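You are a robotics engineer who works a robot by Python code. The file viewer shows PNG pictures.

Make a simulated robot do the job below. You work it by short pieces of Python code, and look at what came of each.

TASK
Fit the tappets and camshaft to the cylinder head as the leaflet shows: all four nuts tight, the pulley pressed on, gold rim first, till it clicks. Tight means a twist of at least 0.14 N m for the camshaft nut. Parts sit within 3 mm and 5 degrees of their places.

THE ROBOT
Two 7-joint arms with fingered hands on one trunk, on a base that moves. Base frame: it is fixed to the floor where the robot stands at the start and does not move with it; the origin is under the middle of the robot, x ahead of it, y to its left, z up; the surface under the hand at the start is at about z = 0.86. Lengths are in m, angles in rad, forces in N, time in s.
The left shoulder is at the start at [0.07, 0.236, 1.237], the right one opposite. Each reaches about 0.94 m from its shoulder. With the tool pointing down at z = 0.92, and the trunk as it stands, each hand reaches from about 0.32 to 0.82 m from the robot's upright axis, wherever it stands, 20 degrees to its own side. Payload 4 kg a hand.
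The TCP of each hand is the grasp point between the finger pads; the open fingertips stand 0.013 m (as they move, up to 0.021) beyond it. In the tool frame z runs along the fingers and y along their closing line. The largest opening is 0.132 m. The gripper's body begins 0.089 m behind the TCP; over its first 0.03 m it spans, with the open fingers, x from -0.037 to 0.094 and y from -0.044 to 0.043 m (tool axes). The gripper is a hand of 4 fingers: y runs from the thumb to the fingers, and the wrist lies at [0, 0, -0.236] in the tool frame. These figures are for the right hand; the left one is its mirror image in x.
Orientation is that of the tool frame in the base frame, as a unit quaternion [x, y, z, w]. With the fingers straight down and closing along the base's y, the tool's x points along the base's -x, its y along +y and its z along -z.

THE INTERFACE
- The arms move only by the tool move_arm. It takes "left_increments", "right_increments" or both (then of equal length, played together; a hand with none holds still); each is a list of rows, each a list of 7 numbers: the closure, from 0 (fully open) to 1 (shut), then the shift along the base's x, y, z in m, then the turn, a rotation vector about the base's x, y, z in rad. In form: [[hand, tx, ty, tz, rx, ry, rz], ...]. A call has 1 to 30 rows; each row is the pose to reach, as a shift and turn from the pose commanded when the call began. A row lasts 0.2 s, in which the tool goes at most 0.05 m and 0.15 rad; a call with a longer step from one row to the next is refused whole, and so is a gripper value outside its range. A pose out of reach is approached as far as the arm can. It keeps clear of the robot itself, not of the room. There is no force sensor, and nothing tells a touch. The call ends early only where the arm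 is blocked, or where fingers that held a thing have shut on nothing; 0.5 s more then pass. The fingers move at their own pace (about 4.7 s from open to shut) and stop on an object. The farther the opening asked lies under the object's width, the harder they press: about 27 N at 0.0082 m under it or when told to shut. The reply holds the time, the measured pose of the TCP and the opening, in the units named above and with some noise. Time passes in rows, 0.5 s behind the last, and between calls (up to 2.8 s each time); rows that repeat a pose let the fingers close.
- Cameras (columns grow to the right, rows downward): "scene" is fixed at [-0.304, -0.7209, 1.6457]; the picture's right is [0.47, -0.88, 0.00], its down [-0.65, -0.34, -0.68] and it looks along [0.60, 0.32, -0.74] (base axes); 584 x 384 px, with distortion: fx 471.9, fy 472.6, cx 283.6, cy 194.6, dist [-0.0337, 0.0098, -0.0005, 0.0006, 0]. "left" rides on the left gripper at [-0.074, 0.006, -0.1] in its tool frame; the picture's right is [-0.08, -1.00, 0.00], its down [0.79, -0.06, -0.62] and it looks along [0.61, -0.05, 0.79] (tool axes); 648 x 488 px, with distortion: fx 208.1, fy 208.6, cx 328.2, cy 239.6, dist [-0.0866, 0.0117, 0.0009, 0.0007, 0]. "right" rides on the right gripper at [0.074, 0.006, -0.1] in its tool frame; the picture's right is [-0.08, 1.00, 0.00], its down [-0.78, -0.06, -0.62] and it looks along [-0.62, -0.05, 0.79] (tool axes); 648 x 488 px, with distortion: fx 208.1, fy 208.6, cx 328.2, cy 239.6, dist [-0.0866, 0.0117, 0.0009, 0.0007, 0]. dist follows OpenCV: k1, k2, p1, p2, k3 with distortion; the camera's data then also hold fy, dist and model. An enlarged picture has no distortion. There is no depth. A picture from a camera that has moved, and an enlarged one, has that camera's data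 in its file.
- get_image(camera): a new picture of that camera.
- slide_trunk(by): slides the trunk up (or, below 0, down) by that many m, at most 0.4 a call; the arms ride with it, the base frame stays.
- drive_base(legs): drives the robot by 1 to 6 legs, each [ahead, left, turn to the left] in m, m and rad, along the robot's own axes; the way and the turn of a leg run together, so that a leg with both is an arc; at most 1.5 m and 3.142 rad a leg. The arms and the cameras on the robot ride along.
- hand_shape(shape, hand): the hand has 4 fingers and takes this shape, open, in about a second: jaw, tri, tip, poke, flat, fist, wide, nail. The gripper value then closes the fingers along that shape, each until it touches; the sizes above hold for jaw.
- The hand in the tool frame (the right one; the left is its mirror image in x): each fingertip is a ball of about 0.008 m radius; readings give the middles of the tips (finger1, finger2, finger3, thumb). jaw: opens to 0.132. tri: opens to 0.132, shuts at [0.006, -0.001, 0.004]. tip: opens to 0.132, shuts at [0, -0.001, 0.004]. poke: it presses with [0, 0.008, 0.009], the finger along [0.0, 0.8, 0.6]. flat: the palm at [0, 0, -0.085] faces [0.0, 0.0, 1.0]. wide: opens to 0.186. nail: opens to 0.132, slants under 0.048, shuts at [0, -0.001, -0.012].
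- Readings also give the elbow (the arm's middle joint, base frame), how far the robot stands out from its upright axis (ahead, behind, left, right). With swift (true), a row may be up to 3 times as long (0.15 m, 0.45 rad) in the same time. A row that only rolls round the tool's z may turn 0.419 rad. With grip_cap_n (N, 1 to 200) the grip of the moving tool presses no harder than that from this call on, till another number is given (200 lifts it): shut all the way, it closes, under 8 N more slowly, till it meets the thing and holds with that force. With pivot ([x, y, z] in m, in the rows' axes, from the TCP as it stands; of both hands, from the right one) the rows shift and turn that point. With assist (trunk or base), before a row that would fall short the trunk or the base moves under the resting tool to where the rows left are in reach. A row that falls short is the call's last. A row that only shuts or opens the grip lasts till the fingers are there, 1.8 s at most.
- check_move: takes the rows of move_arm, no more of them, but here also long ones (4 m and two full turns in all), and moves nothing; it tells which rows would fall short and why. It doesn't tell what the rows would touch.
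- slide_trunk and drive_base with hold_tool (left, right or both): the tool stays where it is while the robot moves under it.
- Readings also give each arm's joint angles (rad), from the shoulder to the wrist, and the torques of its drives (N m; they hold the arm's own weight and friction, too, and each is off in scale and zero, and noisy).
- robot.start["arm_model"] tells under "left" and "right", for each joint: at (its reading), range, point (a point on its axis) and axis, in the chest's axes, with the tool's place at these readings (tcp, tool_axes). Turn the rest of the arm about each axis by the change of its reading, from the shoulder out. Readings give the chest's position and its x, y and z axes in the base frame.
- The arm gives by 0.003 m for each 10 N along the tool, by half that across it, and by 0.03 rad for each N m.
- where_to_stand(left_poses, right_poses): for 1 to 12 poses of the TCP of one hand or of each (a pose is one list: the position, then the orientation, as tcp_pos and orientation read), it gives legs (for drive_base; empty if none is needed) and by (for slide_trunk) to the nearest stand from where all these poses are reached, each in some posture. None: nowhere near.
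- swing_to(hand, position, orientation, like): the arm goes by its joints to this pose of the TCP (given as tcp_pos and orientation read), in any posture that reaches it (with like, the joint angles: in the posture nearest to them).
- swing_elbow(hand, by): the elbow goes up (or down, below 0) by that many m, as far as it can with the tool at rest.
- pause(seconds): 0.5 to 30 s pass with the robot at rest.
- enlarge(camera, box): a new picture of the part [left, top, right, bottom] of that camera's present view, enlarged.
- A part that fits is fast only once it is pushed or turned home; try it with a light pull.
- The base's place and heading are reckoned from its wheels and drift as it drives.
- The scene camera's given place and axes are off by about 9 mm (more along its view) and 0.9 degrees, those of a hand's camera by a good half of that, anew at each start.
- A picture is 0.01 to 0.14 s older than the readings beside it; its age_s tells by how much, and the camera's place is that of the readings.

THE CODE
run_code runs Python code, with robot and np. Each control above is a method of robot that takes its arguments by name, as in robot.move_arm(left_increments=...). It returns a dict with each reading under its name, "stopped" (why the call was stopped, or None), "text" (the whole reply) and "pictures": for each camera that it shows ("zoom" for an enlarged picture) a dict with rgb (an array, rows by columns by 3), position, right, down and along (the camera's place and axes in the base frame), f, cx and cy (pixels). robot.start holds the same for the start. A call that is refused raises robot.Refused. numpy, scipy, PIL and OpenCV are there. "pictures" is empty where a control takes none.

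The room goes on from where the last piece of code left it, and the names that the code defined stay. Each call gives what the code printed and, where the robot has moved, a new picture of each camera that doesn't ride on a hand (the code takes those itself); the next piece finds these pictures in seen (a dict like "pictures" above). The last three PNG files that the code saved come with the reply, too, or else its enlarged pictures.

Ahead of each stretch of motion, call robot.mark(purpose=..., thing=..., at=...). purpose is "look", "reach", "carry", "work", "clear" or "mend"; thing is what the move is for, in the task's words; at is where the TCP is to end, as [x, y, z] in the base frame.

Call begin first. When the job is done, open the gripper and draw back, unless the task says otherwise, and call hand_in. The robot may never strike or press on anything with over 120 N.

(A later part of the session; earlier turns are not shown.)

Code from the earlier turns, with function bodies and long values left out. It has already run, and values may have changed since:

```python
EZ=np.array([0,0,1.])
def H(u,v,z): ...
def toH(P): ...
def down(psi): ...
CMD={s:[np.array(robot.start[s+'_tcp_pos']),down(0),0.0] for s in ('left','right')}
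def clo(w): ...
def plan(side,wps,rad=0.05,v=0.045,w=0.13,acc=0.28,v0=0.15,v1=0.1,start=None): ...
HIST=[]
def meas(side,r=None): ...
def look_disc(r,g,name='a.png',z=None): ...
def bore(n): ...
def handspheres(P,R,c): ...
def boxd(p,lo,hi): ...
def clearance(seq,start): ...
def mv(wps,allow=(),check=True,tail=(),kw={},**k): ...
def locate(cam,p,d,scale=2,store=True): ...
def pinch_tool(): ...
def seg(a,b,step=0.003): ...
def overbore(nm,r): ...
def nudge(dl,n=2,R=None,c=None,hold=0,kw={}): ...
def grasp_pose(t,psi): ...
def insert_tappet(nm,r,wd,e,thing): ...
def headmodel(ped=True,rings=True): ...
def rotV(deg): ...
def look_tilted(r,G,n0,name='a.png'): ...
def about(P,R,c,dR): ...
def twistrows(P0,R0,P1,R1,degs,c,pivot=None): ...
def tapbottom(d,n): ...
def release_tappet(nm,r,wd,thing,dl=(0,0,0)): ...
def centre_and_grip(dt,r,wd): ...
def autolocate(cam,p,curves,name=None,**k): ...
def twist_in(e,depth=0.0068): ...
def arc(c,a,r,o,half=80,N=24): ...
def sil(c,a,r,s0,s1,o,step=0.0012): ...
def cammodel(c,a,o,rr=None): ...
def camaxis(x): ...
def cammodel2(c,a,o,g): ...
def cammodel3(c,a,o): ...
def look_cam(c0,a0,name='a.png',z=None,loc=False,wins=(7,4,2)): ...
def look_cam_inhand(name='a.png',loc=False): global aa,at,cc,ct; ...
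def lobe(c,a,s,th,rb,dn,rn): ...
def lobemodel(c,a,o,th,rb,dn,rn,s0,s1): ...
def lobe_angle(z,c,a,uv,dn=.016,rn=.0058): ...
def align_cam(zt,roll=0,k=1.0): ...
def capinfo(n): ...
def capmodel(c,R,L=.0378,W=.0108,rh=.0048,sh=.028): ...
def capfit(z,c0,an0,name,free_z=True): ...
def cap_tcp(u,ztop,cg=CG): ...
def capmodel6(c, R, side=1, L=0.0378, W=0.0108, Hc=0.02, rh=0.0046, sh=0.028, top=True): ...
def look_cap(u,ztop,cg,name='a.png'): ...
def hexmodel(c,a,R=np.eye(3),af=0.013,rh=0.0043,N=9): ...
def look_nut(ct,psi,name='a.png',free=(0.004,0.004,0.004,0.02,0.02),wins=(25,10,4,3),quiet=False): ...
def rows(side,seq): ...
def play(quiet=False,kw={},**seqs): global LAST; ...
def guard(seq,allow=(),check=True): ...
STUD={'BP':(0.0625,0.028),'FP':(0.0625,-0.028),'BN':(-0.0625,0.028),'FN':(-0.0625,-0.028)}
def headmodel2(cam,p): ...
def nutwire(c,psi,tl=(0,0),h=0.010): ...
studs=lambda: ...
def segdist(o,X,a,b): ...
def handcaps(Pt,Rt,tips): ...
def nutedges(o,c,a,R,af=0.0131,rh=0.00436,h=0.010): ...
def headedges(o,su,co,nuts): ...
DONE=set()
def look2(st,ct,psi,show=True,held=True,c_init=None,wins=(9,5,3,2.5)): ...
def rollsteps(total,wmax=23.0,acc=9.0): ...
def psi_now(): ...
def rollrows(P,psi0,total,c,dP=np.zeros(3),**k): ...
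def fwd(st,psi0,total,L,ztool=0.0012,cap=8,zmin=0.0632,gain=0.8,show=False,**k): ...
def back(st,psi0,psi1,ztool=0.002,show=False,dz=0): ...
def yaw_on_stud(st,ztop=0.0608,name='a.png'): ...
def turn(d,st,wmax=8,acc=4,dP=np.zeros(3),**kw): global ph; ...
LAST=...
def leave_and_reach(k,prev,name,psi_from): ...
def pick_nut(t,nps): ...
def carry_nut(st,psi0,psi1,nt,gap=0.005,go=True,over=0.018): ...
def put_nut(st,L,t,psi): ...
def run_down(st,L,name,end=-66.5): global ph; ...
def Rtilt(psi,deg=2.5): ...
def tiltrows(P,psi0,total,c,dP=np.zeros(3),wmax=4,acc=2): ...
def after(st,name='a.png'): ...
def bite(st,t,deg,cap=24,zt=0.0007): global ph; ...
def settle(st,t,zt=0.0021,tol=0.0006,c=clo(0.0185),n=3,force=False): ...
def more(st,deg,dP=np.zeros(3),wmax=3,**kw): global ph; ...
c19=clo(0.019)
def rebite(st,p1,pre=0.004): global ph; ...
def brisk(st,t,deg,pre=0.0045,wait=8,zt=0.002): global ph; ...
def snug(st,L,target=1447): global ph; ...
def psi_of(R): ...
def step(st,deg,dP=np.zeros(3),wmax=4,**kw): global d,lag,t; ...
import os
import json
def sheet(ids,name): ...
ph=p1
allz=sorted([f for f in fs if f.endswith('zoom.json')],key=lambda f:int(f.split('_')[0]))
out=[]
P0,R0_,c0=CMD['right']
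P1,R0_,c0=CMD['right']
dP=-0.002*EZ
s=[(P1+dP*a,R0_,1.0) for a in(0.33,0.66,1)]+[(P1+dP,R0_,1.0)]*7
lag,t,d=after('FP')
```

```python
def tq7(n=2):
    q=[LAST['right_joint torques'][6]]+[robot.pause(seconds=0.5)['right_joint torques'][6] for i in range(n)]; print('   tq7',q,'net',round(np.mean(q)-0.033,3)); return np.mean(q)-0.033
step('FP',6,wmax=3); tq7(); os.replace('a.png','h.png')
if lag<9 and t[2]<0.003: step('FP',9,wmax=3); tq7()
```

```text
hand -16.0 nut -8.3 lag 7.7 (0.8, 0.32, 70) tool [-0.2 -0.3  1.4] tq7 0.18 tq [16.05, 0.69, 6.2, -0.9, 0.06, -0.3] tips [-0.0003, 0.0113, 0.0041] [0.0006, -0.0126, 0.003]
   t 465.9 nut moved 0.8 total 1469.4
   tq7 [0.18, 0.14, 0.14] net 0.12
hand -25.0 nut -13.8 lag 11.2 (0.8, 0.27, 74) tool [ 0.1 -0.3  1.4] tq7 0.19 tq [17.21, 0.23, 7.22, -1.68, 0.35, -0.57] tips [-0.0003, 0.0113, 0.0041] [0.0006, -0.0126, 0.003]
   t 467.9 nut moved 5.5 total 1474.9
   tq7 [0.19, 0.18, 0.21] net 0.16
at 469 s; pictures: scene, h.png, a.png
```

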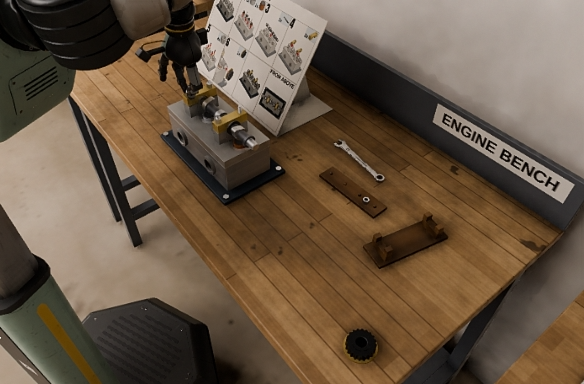

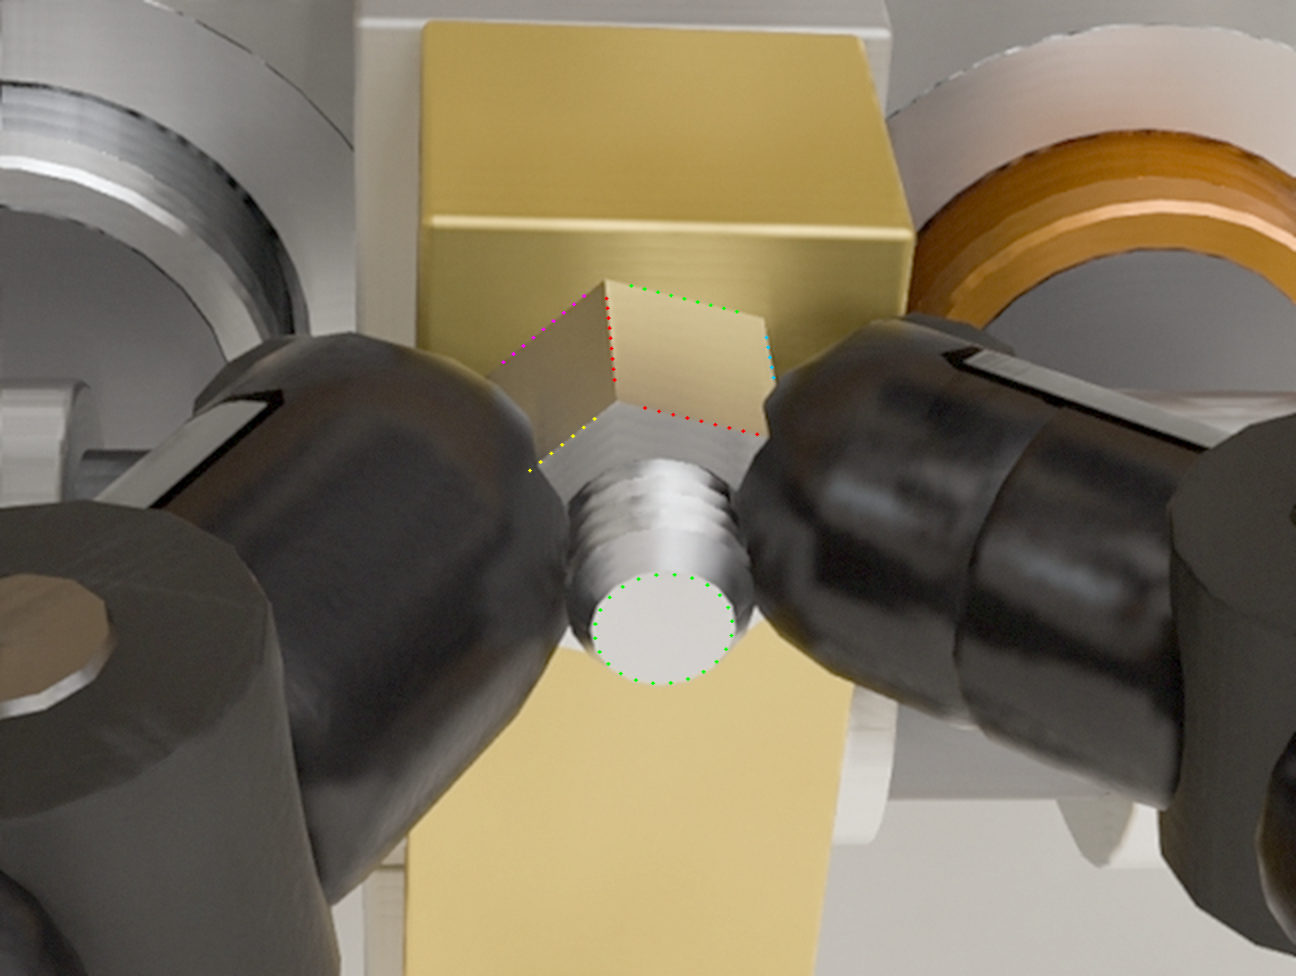

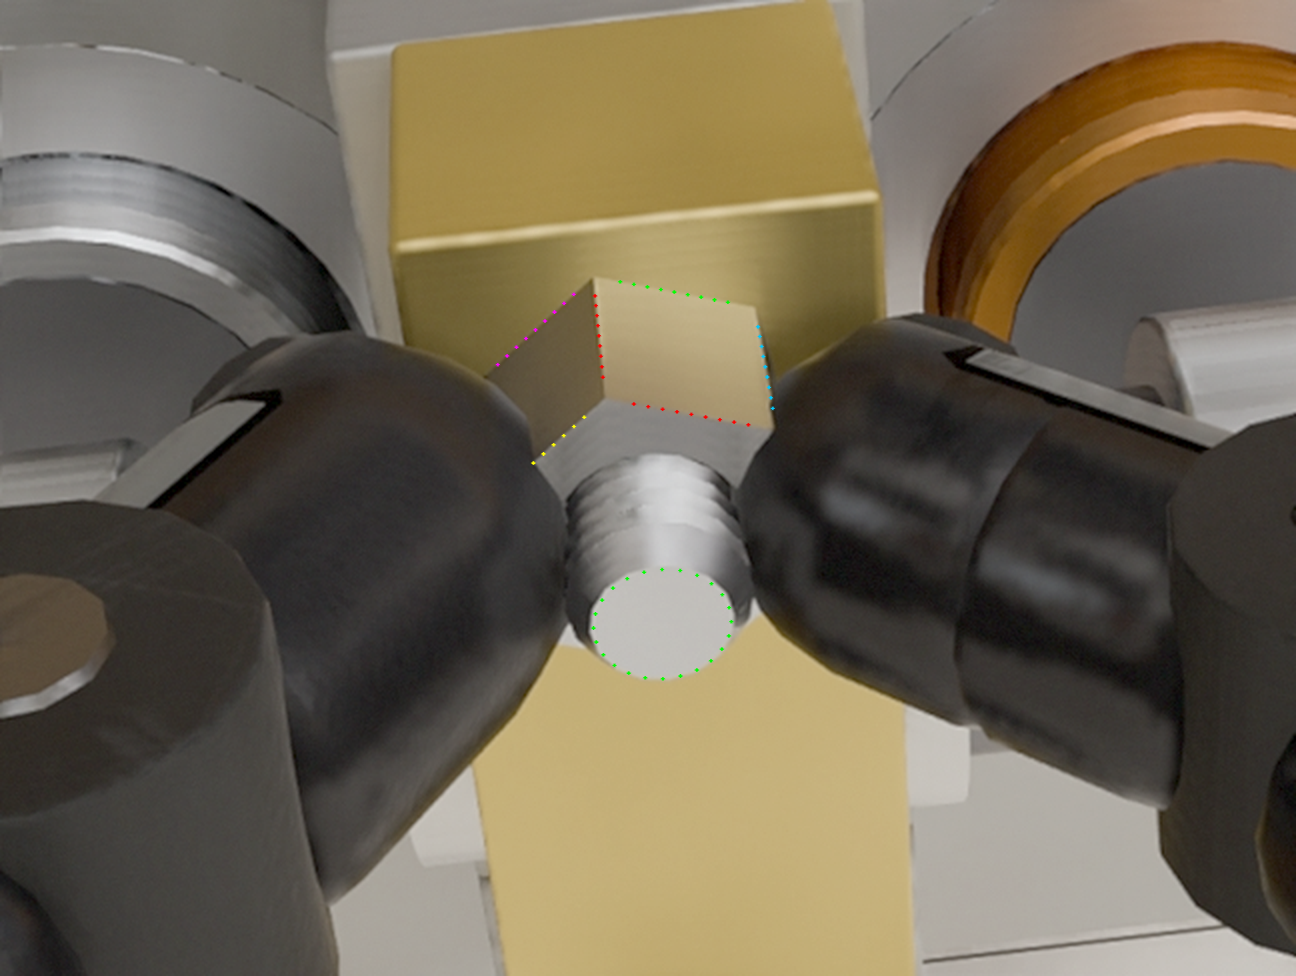

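```python
step('FP',9,wmax=3); tq7(); os.replace('a.png','h.png')
if lag<16 and t[2]<0.003: step('FP',7,wmax=3); tq7()
```

```text
hand -34.0 nut -20.3 lag 13.7 (0.8, 0.46, 71) tool [-0.  -0.2  1.2] tq7 0.25 tq [16.07, -0.03, 6.74, -0.69, 0.69, -0.11] tips [-0.0003, 0.0113, 0.0041] [0.0006, -0.0126, 0.003]
   t 469.9 nut moved 6.5 total 1481.4
   tq7 [0.25, 0.23, 0.25] net 0.21
hand -41.0 nut -25.0 lag 16.0 (0.84, 0.26, 70) tool [-0.  -0.2  1. ] tq7 0.31 tq [15.9, 0.0, 6.31, -0.8, 0.38, -0.3] tips [-0.0003, 0.0113, 0.0041] [0.0006, -0.0126, 0.003]
   t 471.7 nut moved 4.7 total 1486.1
   tq7 [0.31, 0.27, 0.31] net 0.264
at 473 s; pictures: scene, h.png, a.png
```

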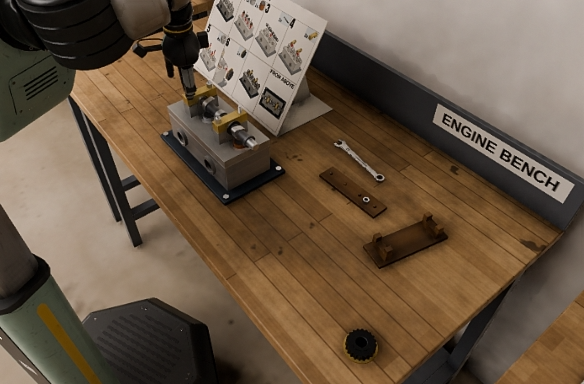

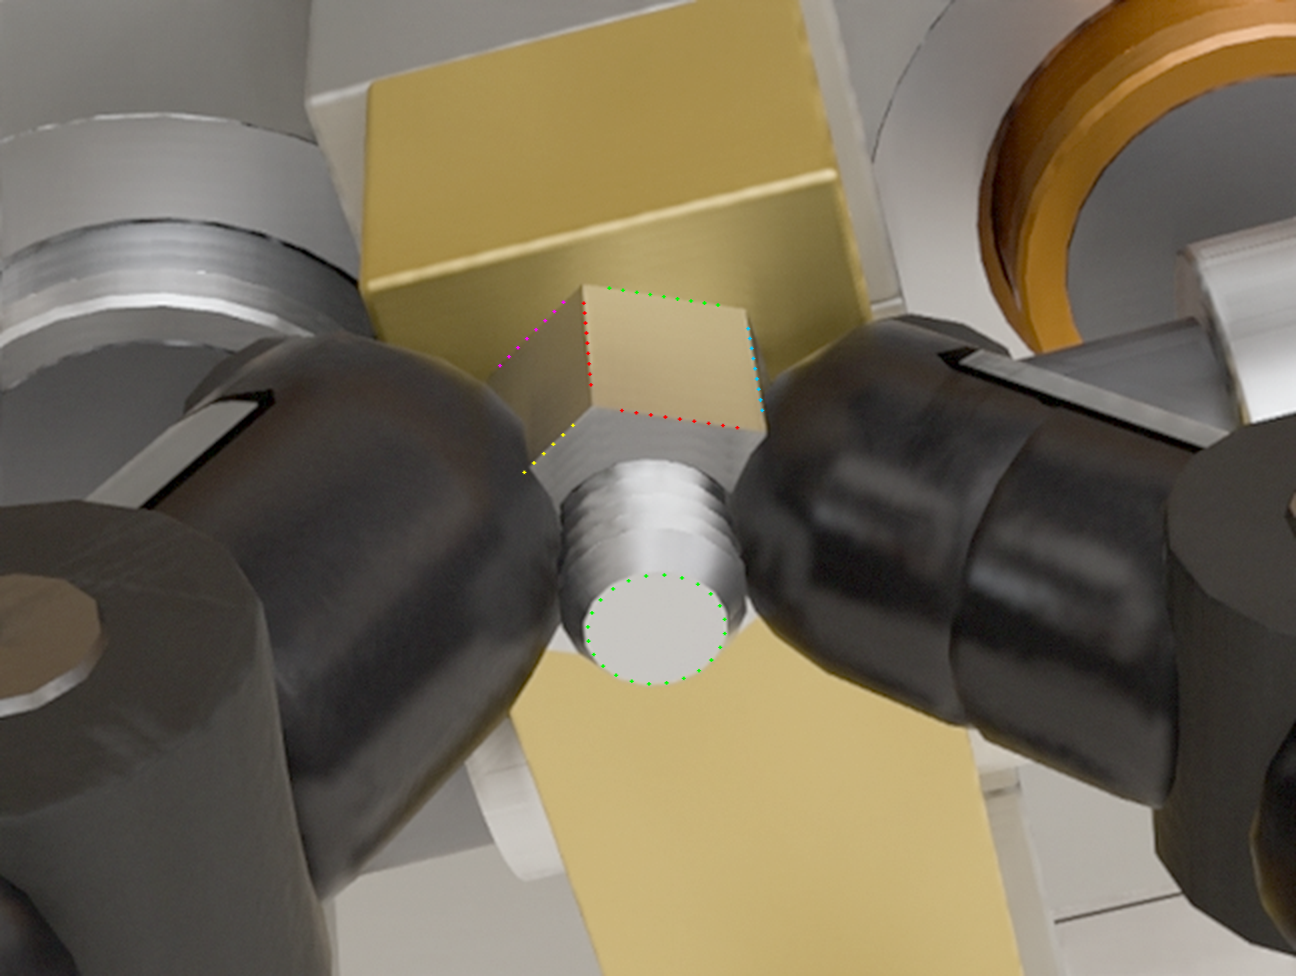

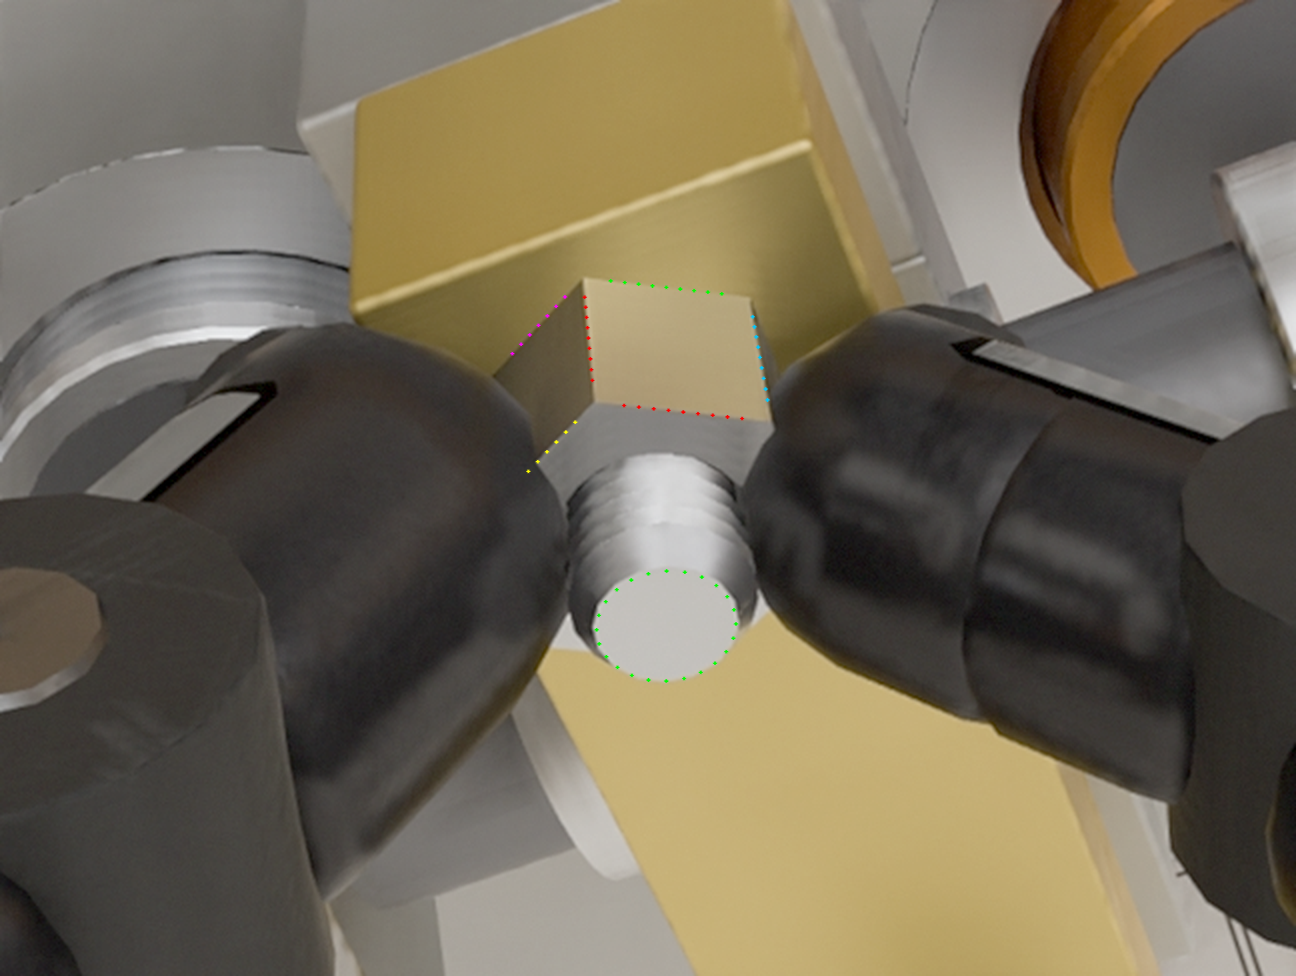

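```python
step('FP',6,wmax=3); tq7(1)
```

```text
hand -47.0 nut -26.2 lag 20.8 (0.79, 0.41, 66) tool [-2.   0.2  1.3] tq7 0.17 tq [17.04, 0.83, 5.95, -2.08, -0.56, -0.86] tips [-0.0003, 0.0113, 0.0041] [0.0006, -0.0126, 0.003]
   t 473.6 nut moved 1.2 total 1487.3
   tq7 [0.17, 0.15] net 0.127
at 474 s; pictures: scene, a.png
```

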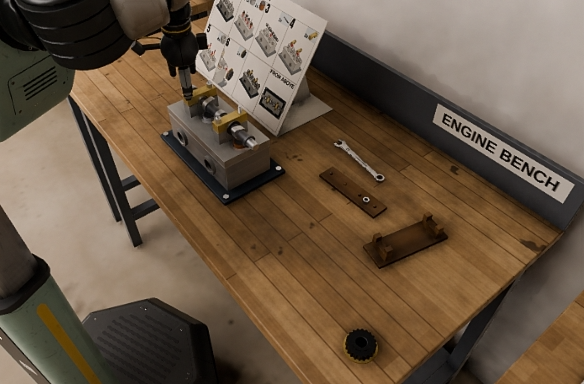

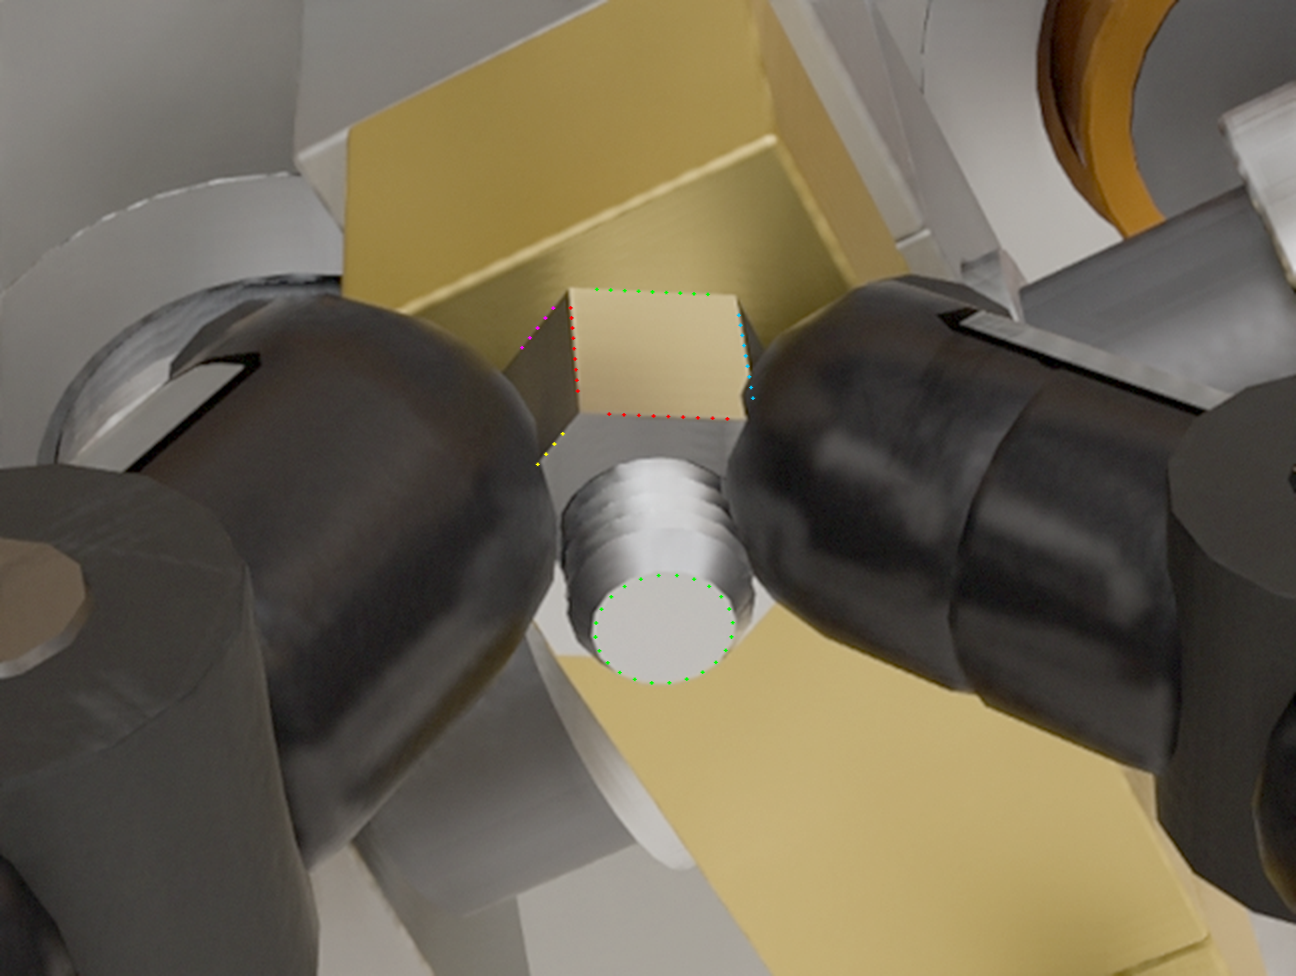

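```python
DONE.add('FP')
for c,r in HIST:
    if 250<r['clock']<268: print(r['clock'],np.round(1000*(toH(c['right'][0])-[*STUD['BP'],0]),1),np.round(1000*(toH(np.array(r['right_tcp_pos']))-[*STUD['BP'],0]),1))
print(np.round(1000*(toH(CMD['right'][0])-[*STUD['FP'],0]),1))
def hop(frm,to,p1,thing,dz=0.002):
    global ph
    P0,R0_,c0=CMD['right']; dv=H(*STUD[to],0)-H(*STUD[frm],0); T=P0+dv+dz*EZ; cw=clo(0.026)
    robot.mark(purpose='reach',thing=thing,at=T.tolist())
    s=[(P0+0.001*EZ,R0_,cw),(P0+0.001*EZ,R0_,cw+0.0001)][:0]+[(P0,R0_,cw)]
    s+=plan('right',[(P0+0.011*EZ+0.08*dv,Rtilt(ph+0.3*(p1-ph)),cw),(T+0.009*EZ-0.08*dv,Rtilt(p1),cw),(T,Rtilt(p1),clo(0.023))],rad=0.012,v=0.015,start=s[-1]); s+=[s[-1]]
    guard(s,allow=('head',)); play(right=s,kw=dict(grip_cap_n=12),quiet=True); ph=p1; return after(to)
```

```text
251.0 [-1.4 -0.1 64.7] [-2.3  0.5 62.1]
252.3 [-1.4 -0.1 64.7] [-1.5  1.6 63.8]
254.2 [-1.4 -0.1 64.7] [-2.   0.8 63.2]
256.8 [-0.9  0.2 64.7] [-2.   0.8 62.7]
258.0 [-0.9  0.2 64.7] [-2.5 -0.7 61.8]
259.2 [-0.9  0.2 64.7] [-1.7 -0.9 62. ]
263.9 [-0.9  0.2 64.4] [-0.7 -1.  61.3]
264.6 [-0.9  0.2 64.4] [-0.6 -0.8 61.4]
267.2 [-0.9  0.2 63.9] [ 0.2 -1.7 62.6]
[-1.2  0.1 63.1]
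at 474 s; pictures: none, as the robot has not moved
```

```python
def hop(frm,to,p1,thing,dz=0.0017):
    global ph
    P0,R0_,c0=CMD['right']; dv=H(*STUD[to],0)-H(*STUD[frm],0); T=P0+dv+dz*EZ; cw=clo(0.026)
    s=[(P0,R0_,cw)]
    s+=plan('right',[(P0+0.016*EZ+0.05*dv,Rtilt(ph+0.3*(p1-ph)),cw),(T+0.014*EZ-0.05*dv,Rtilt(p1),cw),(T,Rtilt(p1),clo(0.021))],rad=0.014,v=0.02,start=s[-1]); s+=[s[-1]]
    guard(s); robot.mark(purpose='reach',thing=thing,at=T.tolist()); play(right=s,kw=dict(grip_cap_n=12),quiet=True); ph=p1; return after(to)
lag,t,d=hop('FP','BP',-36.0,'first nut'); print(toH(meas('right')[0]))
```

```text
rows 9 clear {'table': 0.149, 'head': 0.049, 'ped': 0.019, 'stud': 0.004, 'leaflet': 0.123}
hand -36.0 nut -34.0 lag 2.0 (0.82, 0.48, 98) tool [-0.9 -0.4  2.4] tq7 0.08 tq [17.99, -0.35, 7.01, -0.51, 0.3, -0.08] tips [0.0004, 0.0187, 0.0047] [0.0001, -0.0202, 0.0038]
   t 477.2 nut moved -0.2 total 1483.3
[0.0608 0.027  0.0622]
at 477 s; pictures: scene, a.png
```

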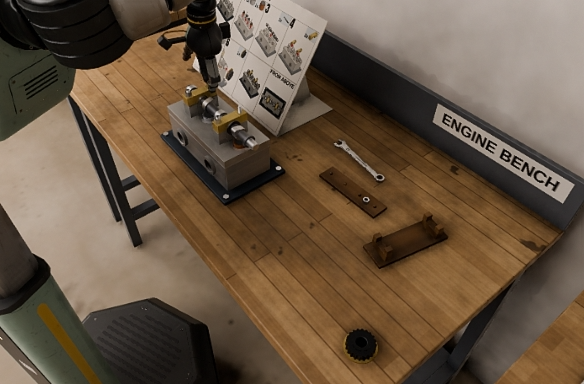

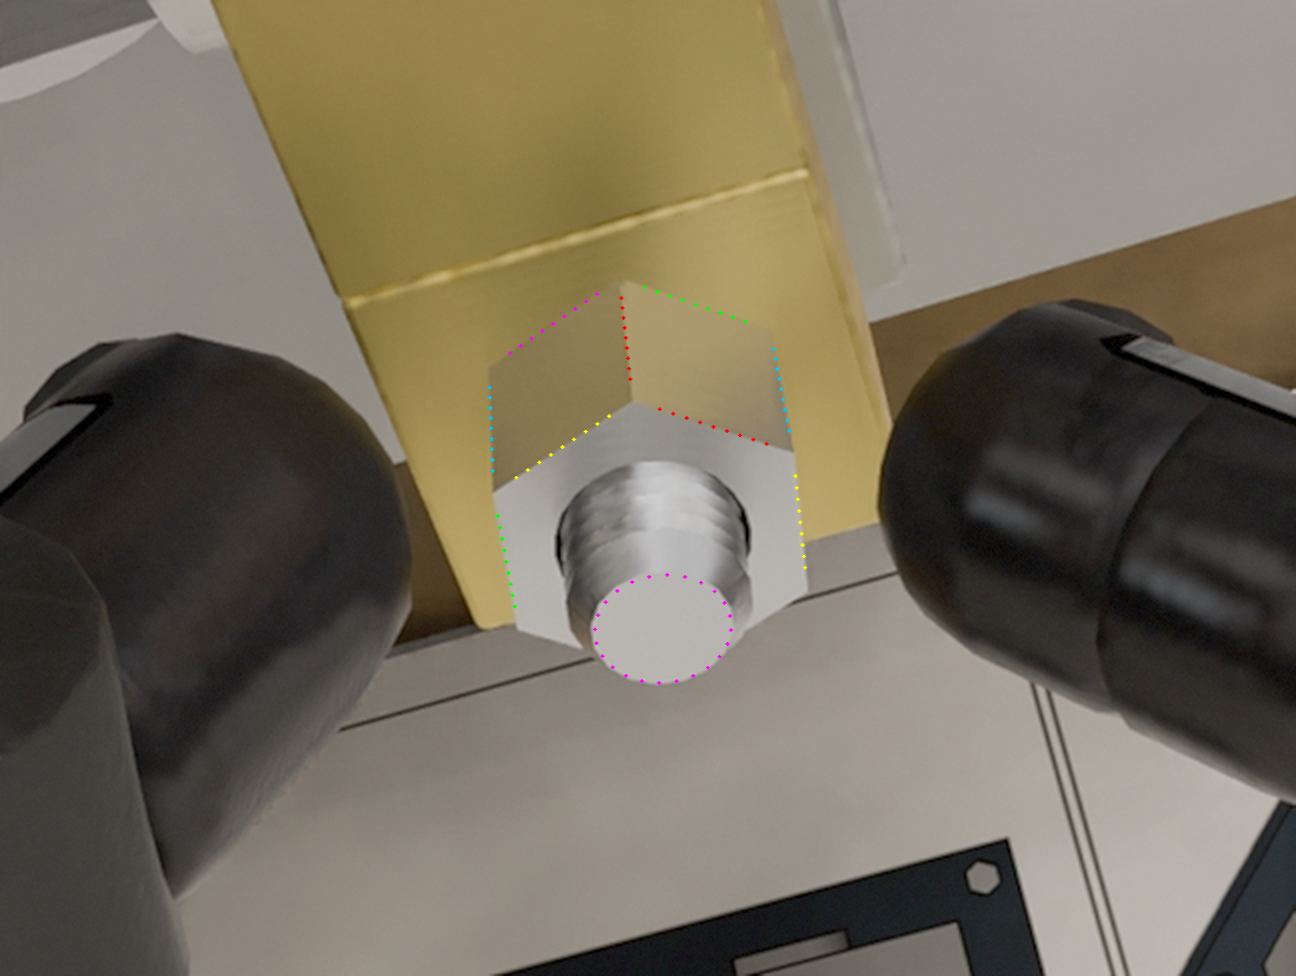

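```python
robot.mark(purpose='work',thing='first nut: tighten it',at=H(*STUD['BP'],0.062).tolist())
def clamp(st):
    global lag,t,d
    P0,R0_,c0=CMD['right']; P1=P0+down(ph)@((t-[-0.0001,-0.0005,0.0021])*[0.75,0.7,0.7]); assert np.linalg.norm(P1-P0)<0.003
    play(right=[(P1,R0_,clo(0.016)),(P1,R0_,1.0),(P1,R0_,1.0)],kw=dict(grip_cap_n=12),quiet=True); lag,t,d=after(st,'h.png'); ft=LAST['right_fingertips']
    if not(ft[1][1]-ft[3][1]<0.0262 and abs(t[0]+0.0001)<0.0009 and t[2]<0.003): print('CHECK'); return False
    dP=-0.002*EZ
    play(right=[(P1+dP*a,R0_,1.0) for a in(0.33,0.66,1)]+[(P1+dP,R0_,1.0)]*7,kw=dict(grip_cap_n=200),quiet=True); lag,t,d=after(st); return True
ok=clamp('BP')
```

```text
hand -36.0 nut -34.3 lag 1.7 (0.62, 0.32, 66) tool [-0.6  0.4  2.2] tq7 0.05 tq [17.31, 0.34, 6.82, -0.6, 0.2, 0.05] tips [-0.0005, 0.0137, 0.0042] [0.0004, -0.0127, 0.0027]
   t 479.3 nut moved 0.3 total 1483.6
CHECK
at 479 s; pictures: scene, h.png
```

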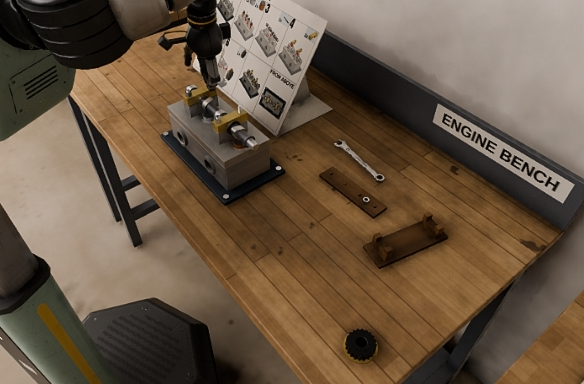

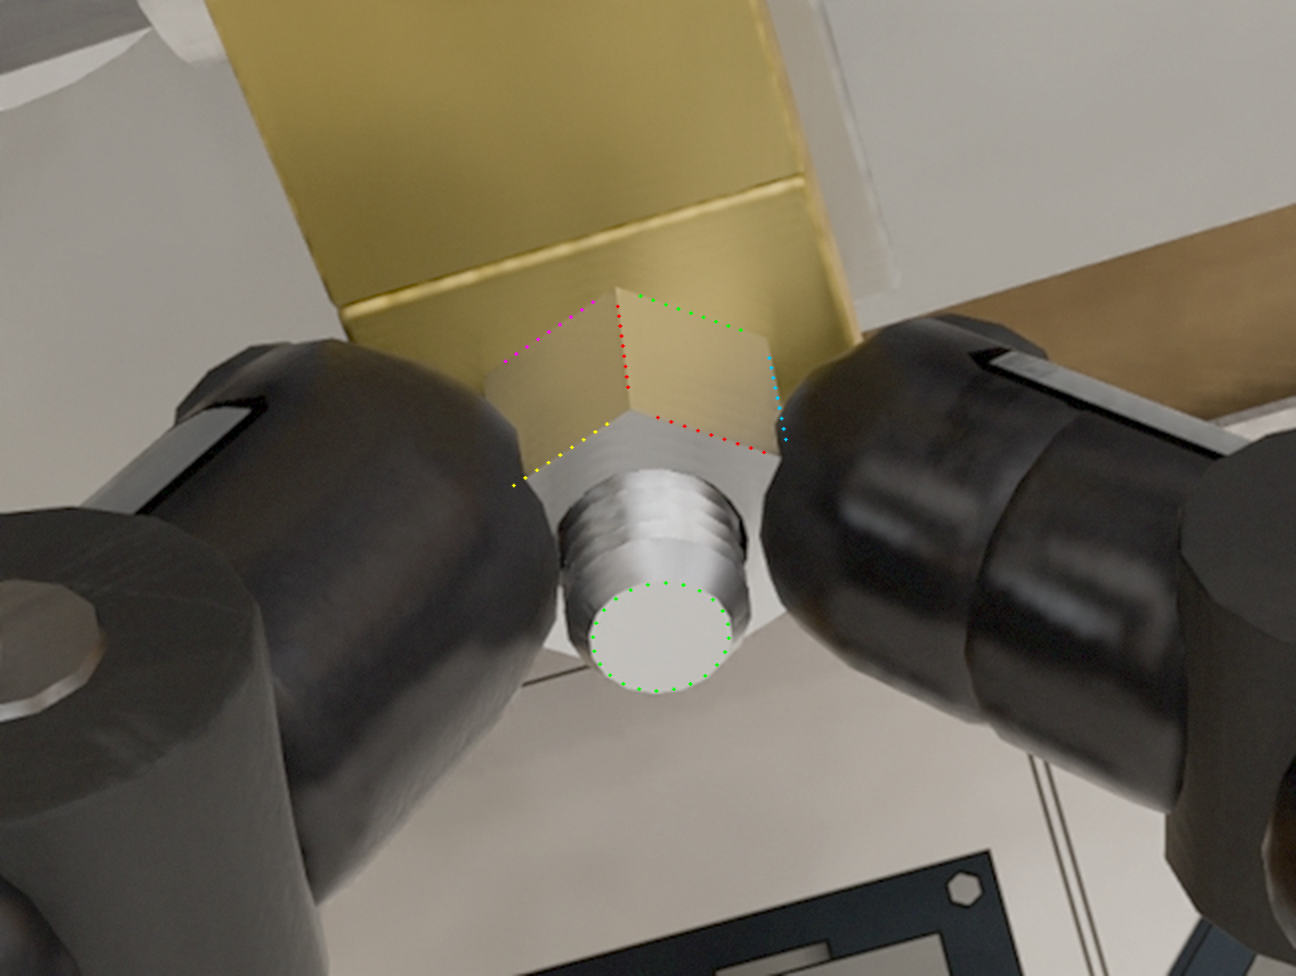

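```python
P1,R0_,c0=CMD['right']; dP=down(ph)@np.array([-0.0004,-0.0002,0])
play(right=[(P1+dP*a,R0_,1.0) for a in(0.33,0.66,1)]+[(P1+dP,R0_,1.0)]*6,kw=dict(grip_cap_n=200),quiet=True); lag,t,d=after('BP')
```

```text
hand -36.0 nut -34.3 lag 1.7 (0.67, 0.51, 60) tool [-0.4  0.3  2. ] tq7 0.05 tq [19.03, 0.54, 7.18, -2.0, 0.0, -0.75] tips [-0.0007, 0.0119, 0.0048] [0.0002, -0.0123, 0.0032]
   t 481.2 nut moved 0.0 total 1483.6
at 481 s; pictures: scene, a.png
```

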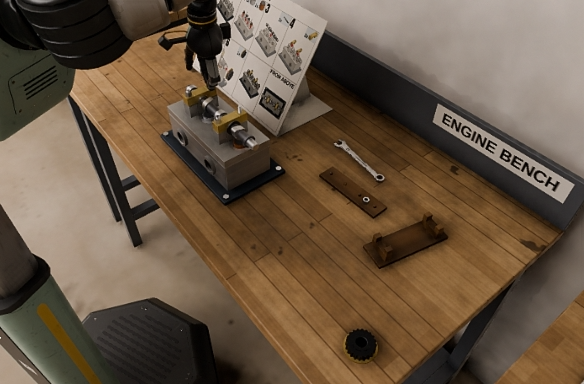

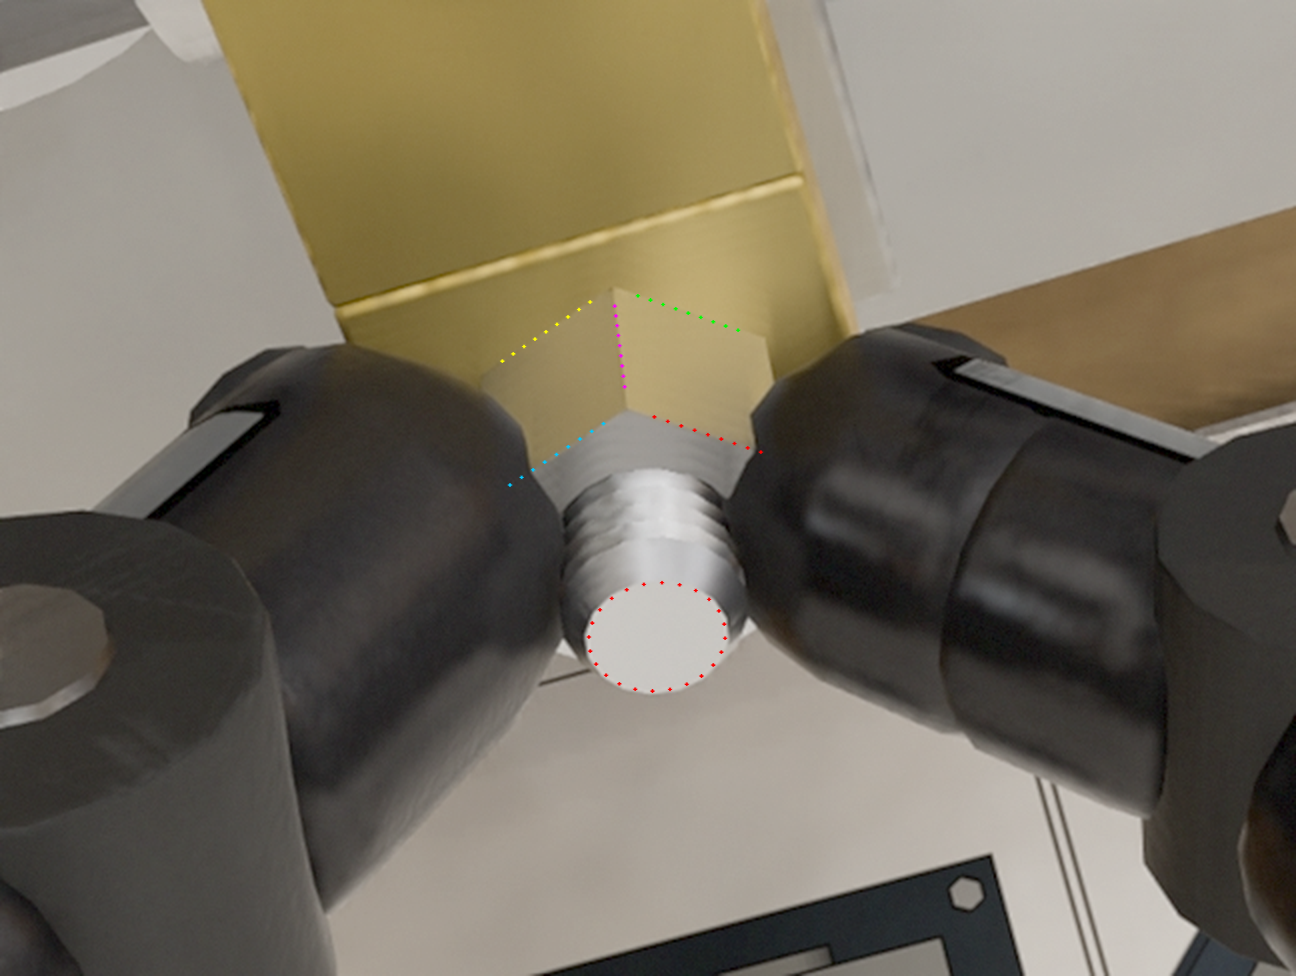

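```python
P1,R0_,c0=CMD['right']; Pd=P1-0.0022*EZ
s=[(P1-0.001*EZ,R0_,1.0)]+tiltrows(Pd,ph,-11,1.0,wmax=3); ph-=11
play(right=s,quiet=True); lag,t,d=after('BP'); tq7()
```

```text
hand -47.0 nut -34.6 lag 12.4 (0.72, 0.5, 71) tool [0.5 0.2 1.7] tq7 0.35 tq [16.88, 0.45, 6.26, -2.39, 0.17, -0.63] tips [-0.0007, 0.0119, 0.0048] [-0.0003, -0.0127, 0.0032]
   t 482.7 nut moved 0.3 total 1483.9
   tq7 [0.35, 0.34, 0.31] net 0.3
at 484 s; pictures: scene, a.png
```

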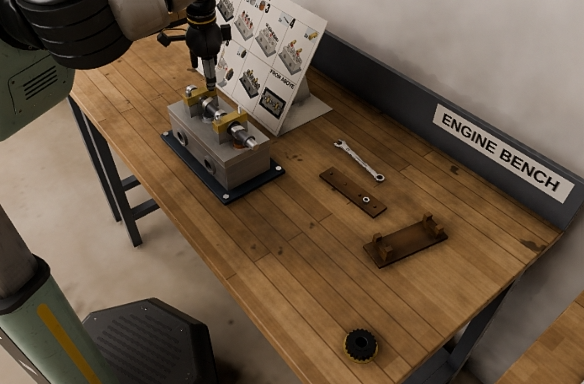

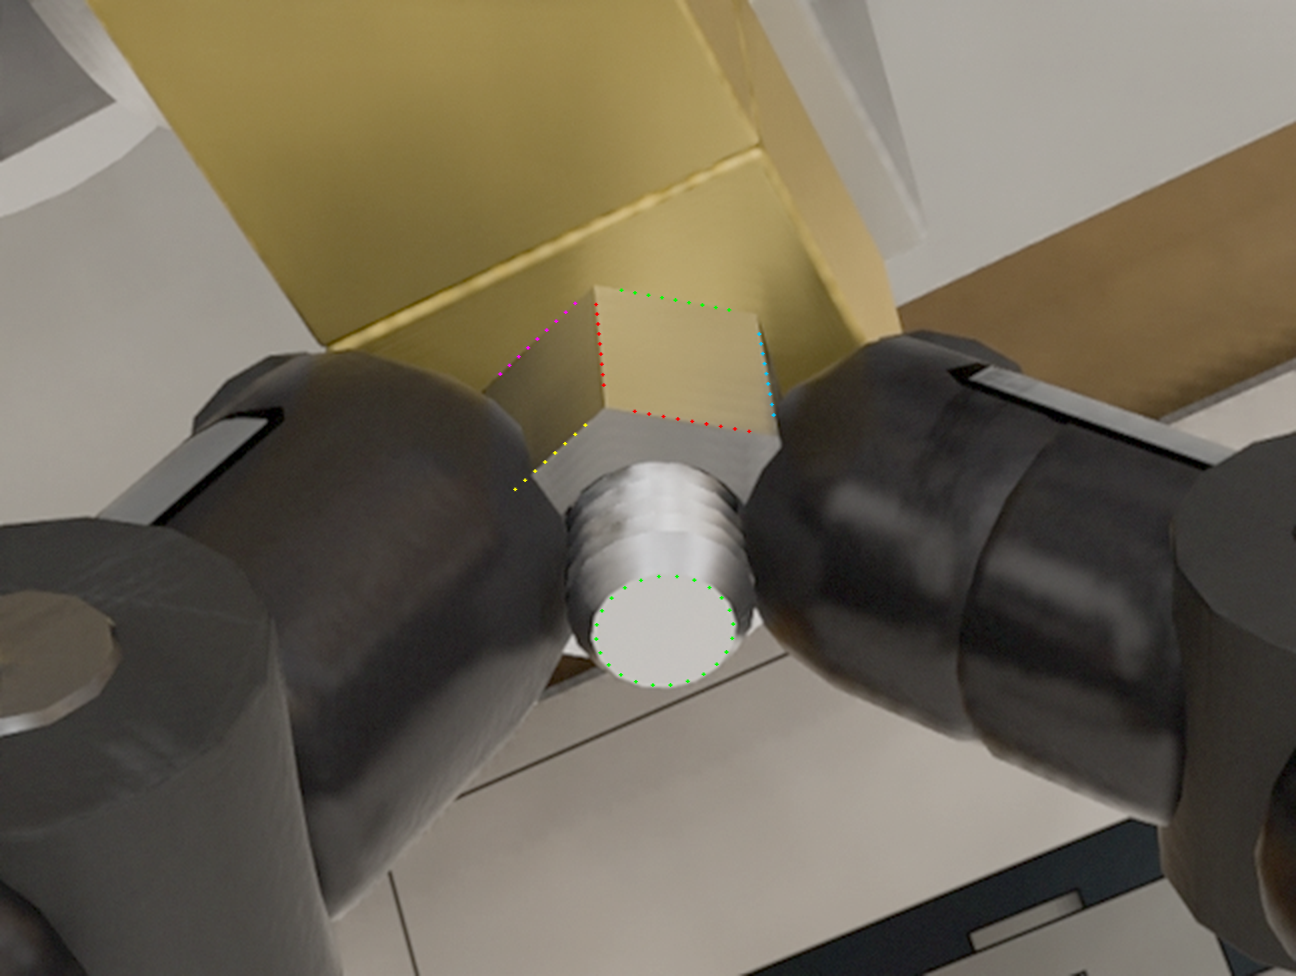

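```python
step('BP',4,wmax=2); tq7(1)
```

```text
hand -51.0 nut -34.6 lag 16.4 (0.76, 0.47, 74) tool [ 1.5 -0.2  1.8] tq7 0.31 tq [16.39, 0.31, 6.61, -0.9, 0.69, -0.22] tips [-0.0007, 0.0119, 0.0048] [-0.0003, -0.0127, 0.0032]
   t 484.3 nut moved -0.1 total 1483.9
   tq7 [0.31, 0.29] net 0.267
at 485 s; pictures: scene, a.png
```

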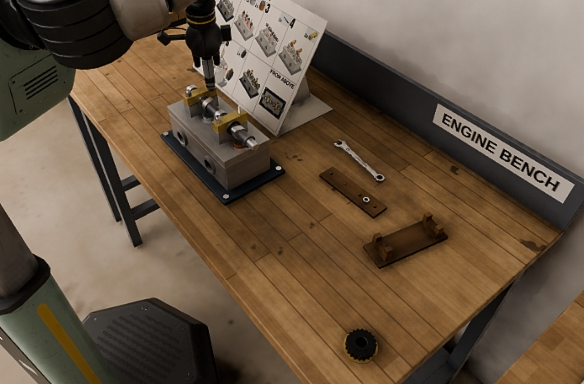

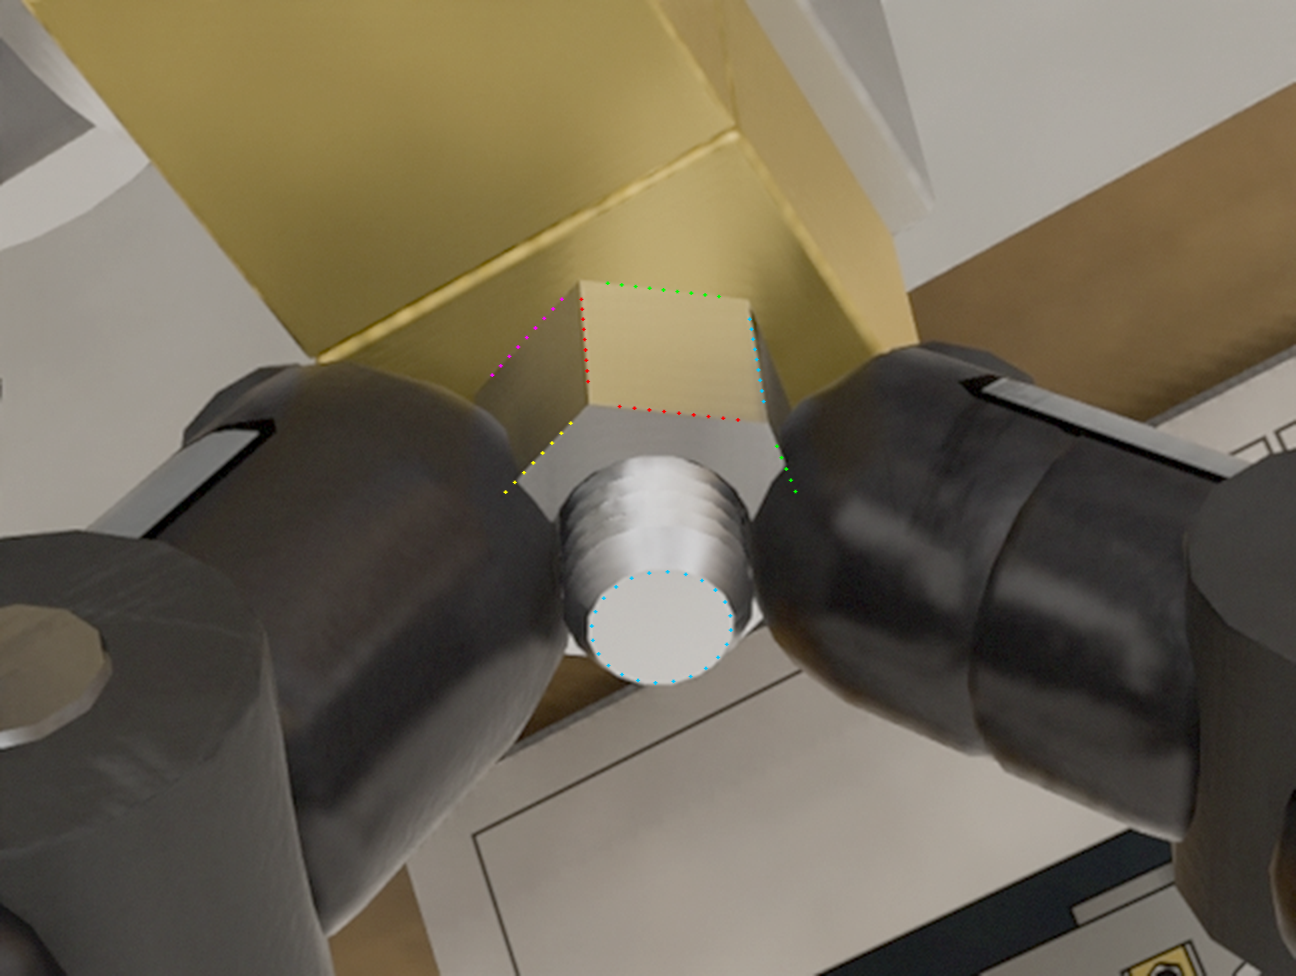

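```python
t,c,ps,_=leave_and_reach(4,'first nut','fourth nut',ph)
```

```text
rows 18 clear {'table': 0.014, 'head': 0.05, 'ped': 0.044, 'stud': 0.016, 'leaflet': 0.094}
right t 491.4 stopped None P [ 0.4115 -0.5325  0.8888] err mm [ 0.4 -1.   0. ] rot err [ 0.0026 -0.0011 -0.0074] w 0.0242
  tips [[0.0223, 0.1024, -0.0111], [-0.0005, 0.0197, 0.0046], [-0.023, 0.1032, -0.0122], [0.0004, -0.0221, 0.0033]] 
  q [1.56, 1.344, -2.133, 1.613, -0.997, -0.024, -0.483] tq [11.37, 0.92, 6.47, -0.21, 0.02, 0.01, 0.04] chest [0.0035, -0.0015, 1.3757]
nut (1.0, 0.22, 90) tool [-1.12 -0.42  8.45] H [-336.61  160.58  -81.34] psi 43.3 tilt about tool x,y [-0.1 -0. ] bloom 0.11
at 491 s; pictures: scene, a.png
```

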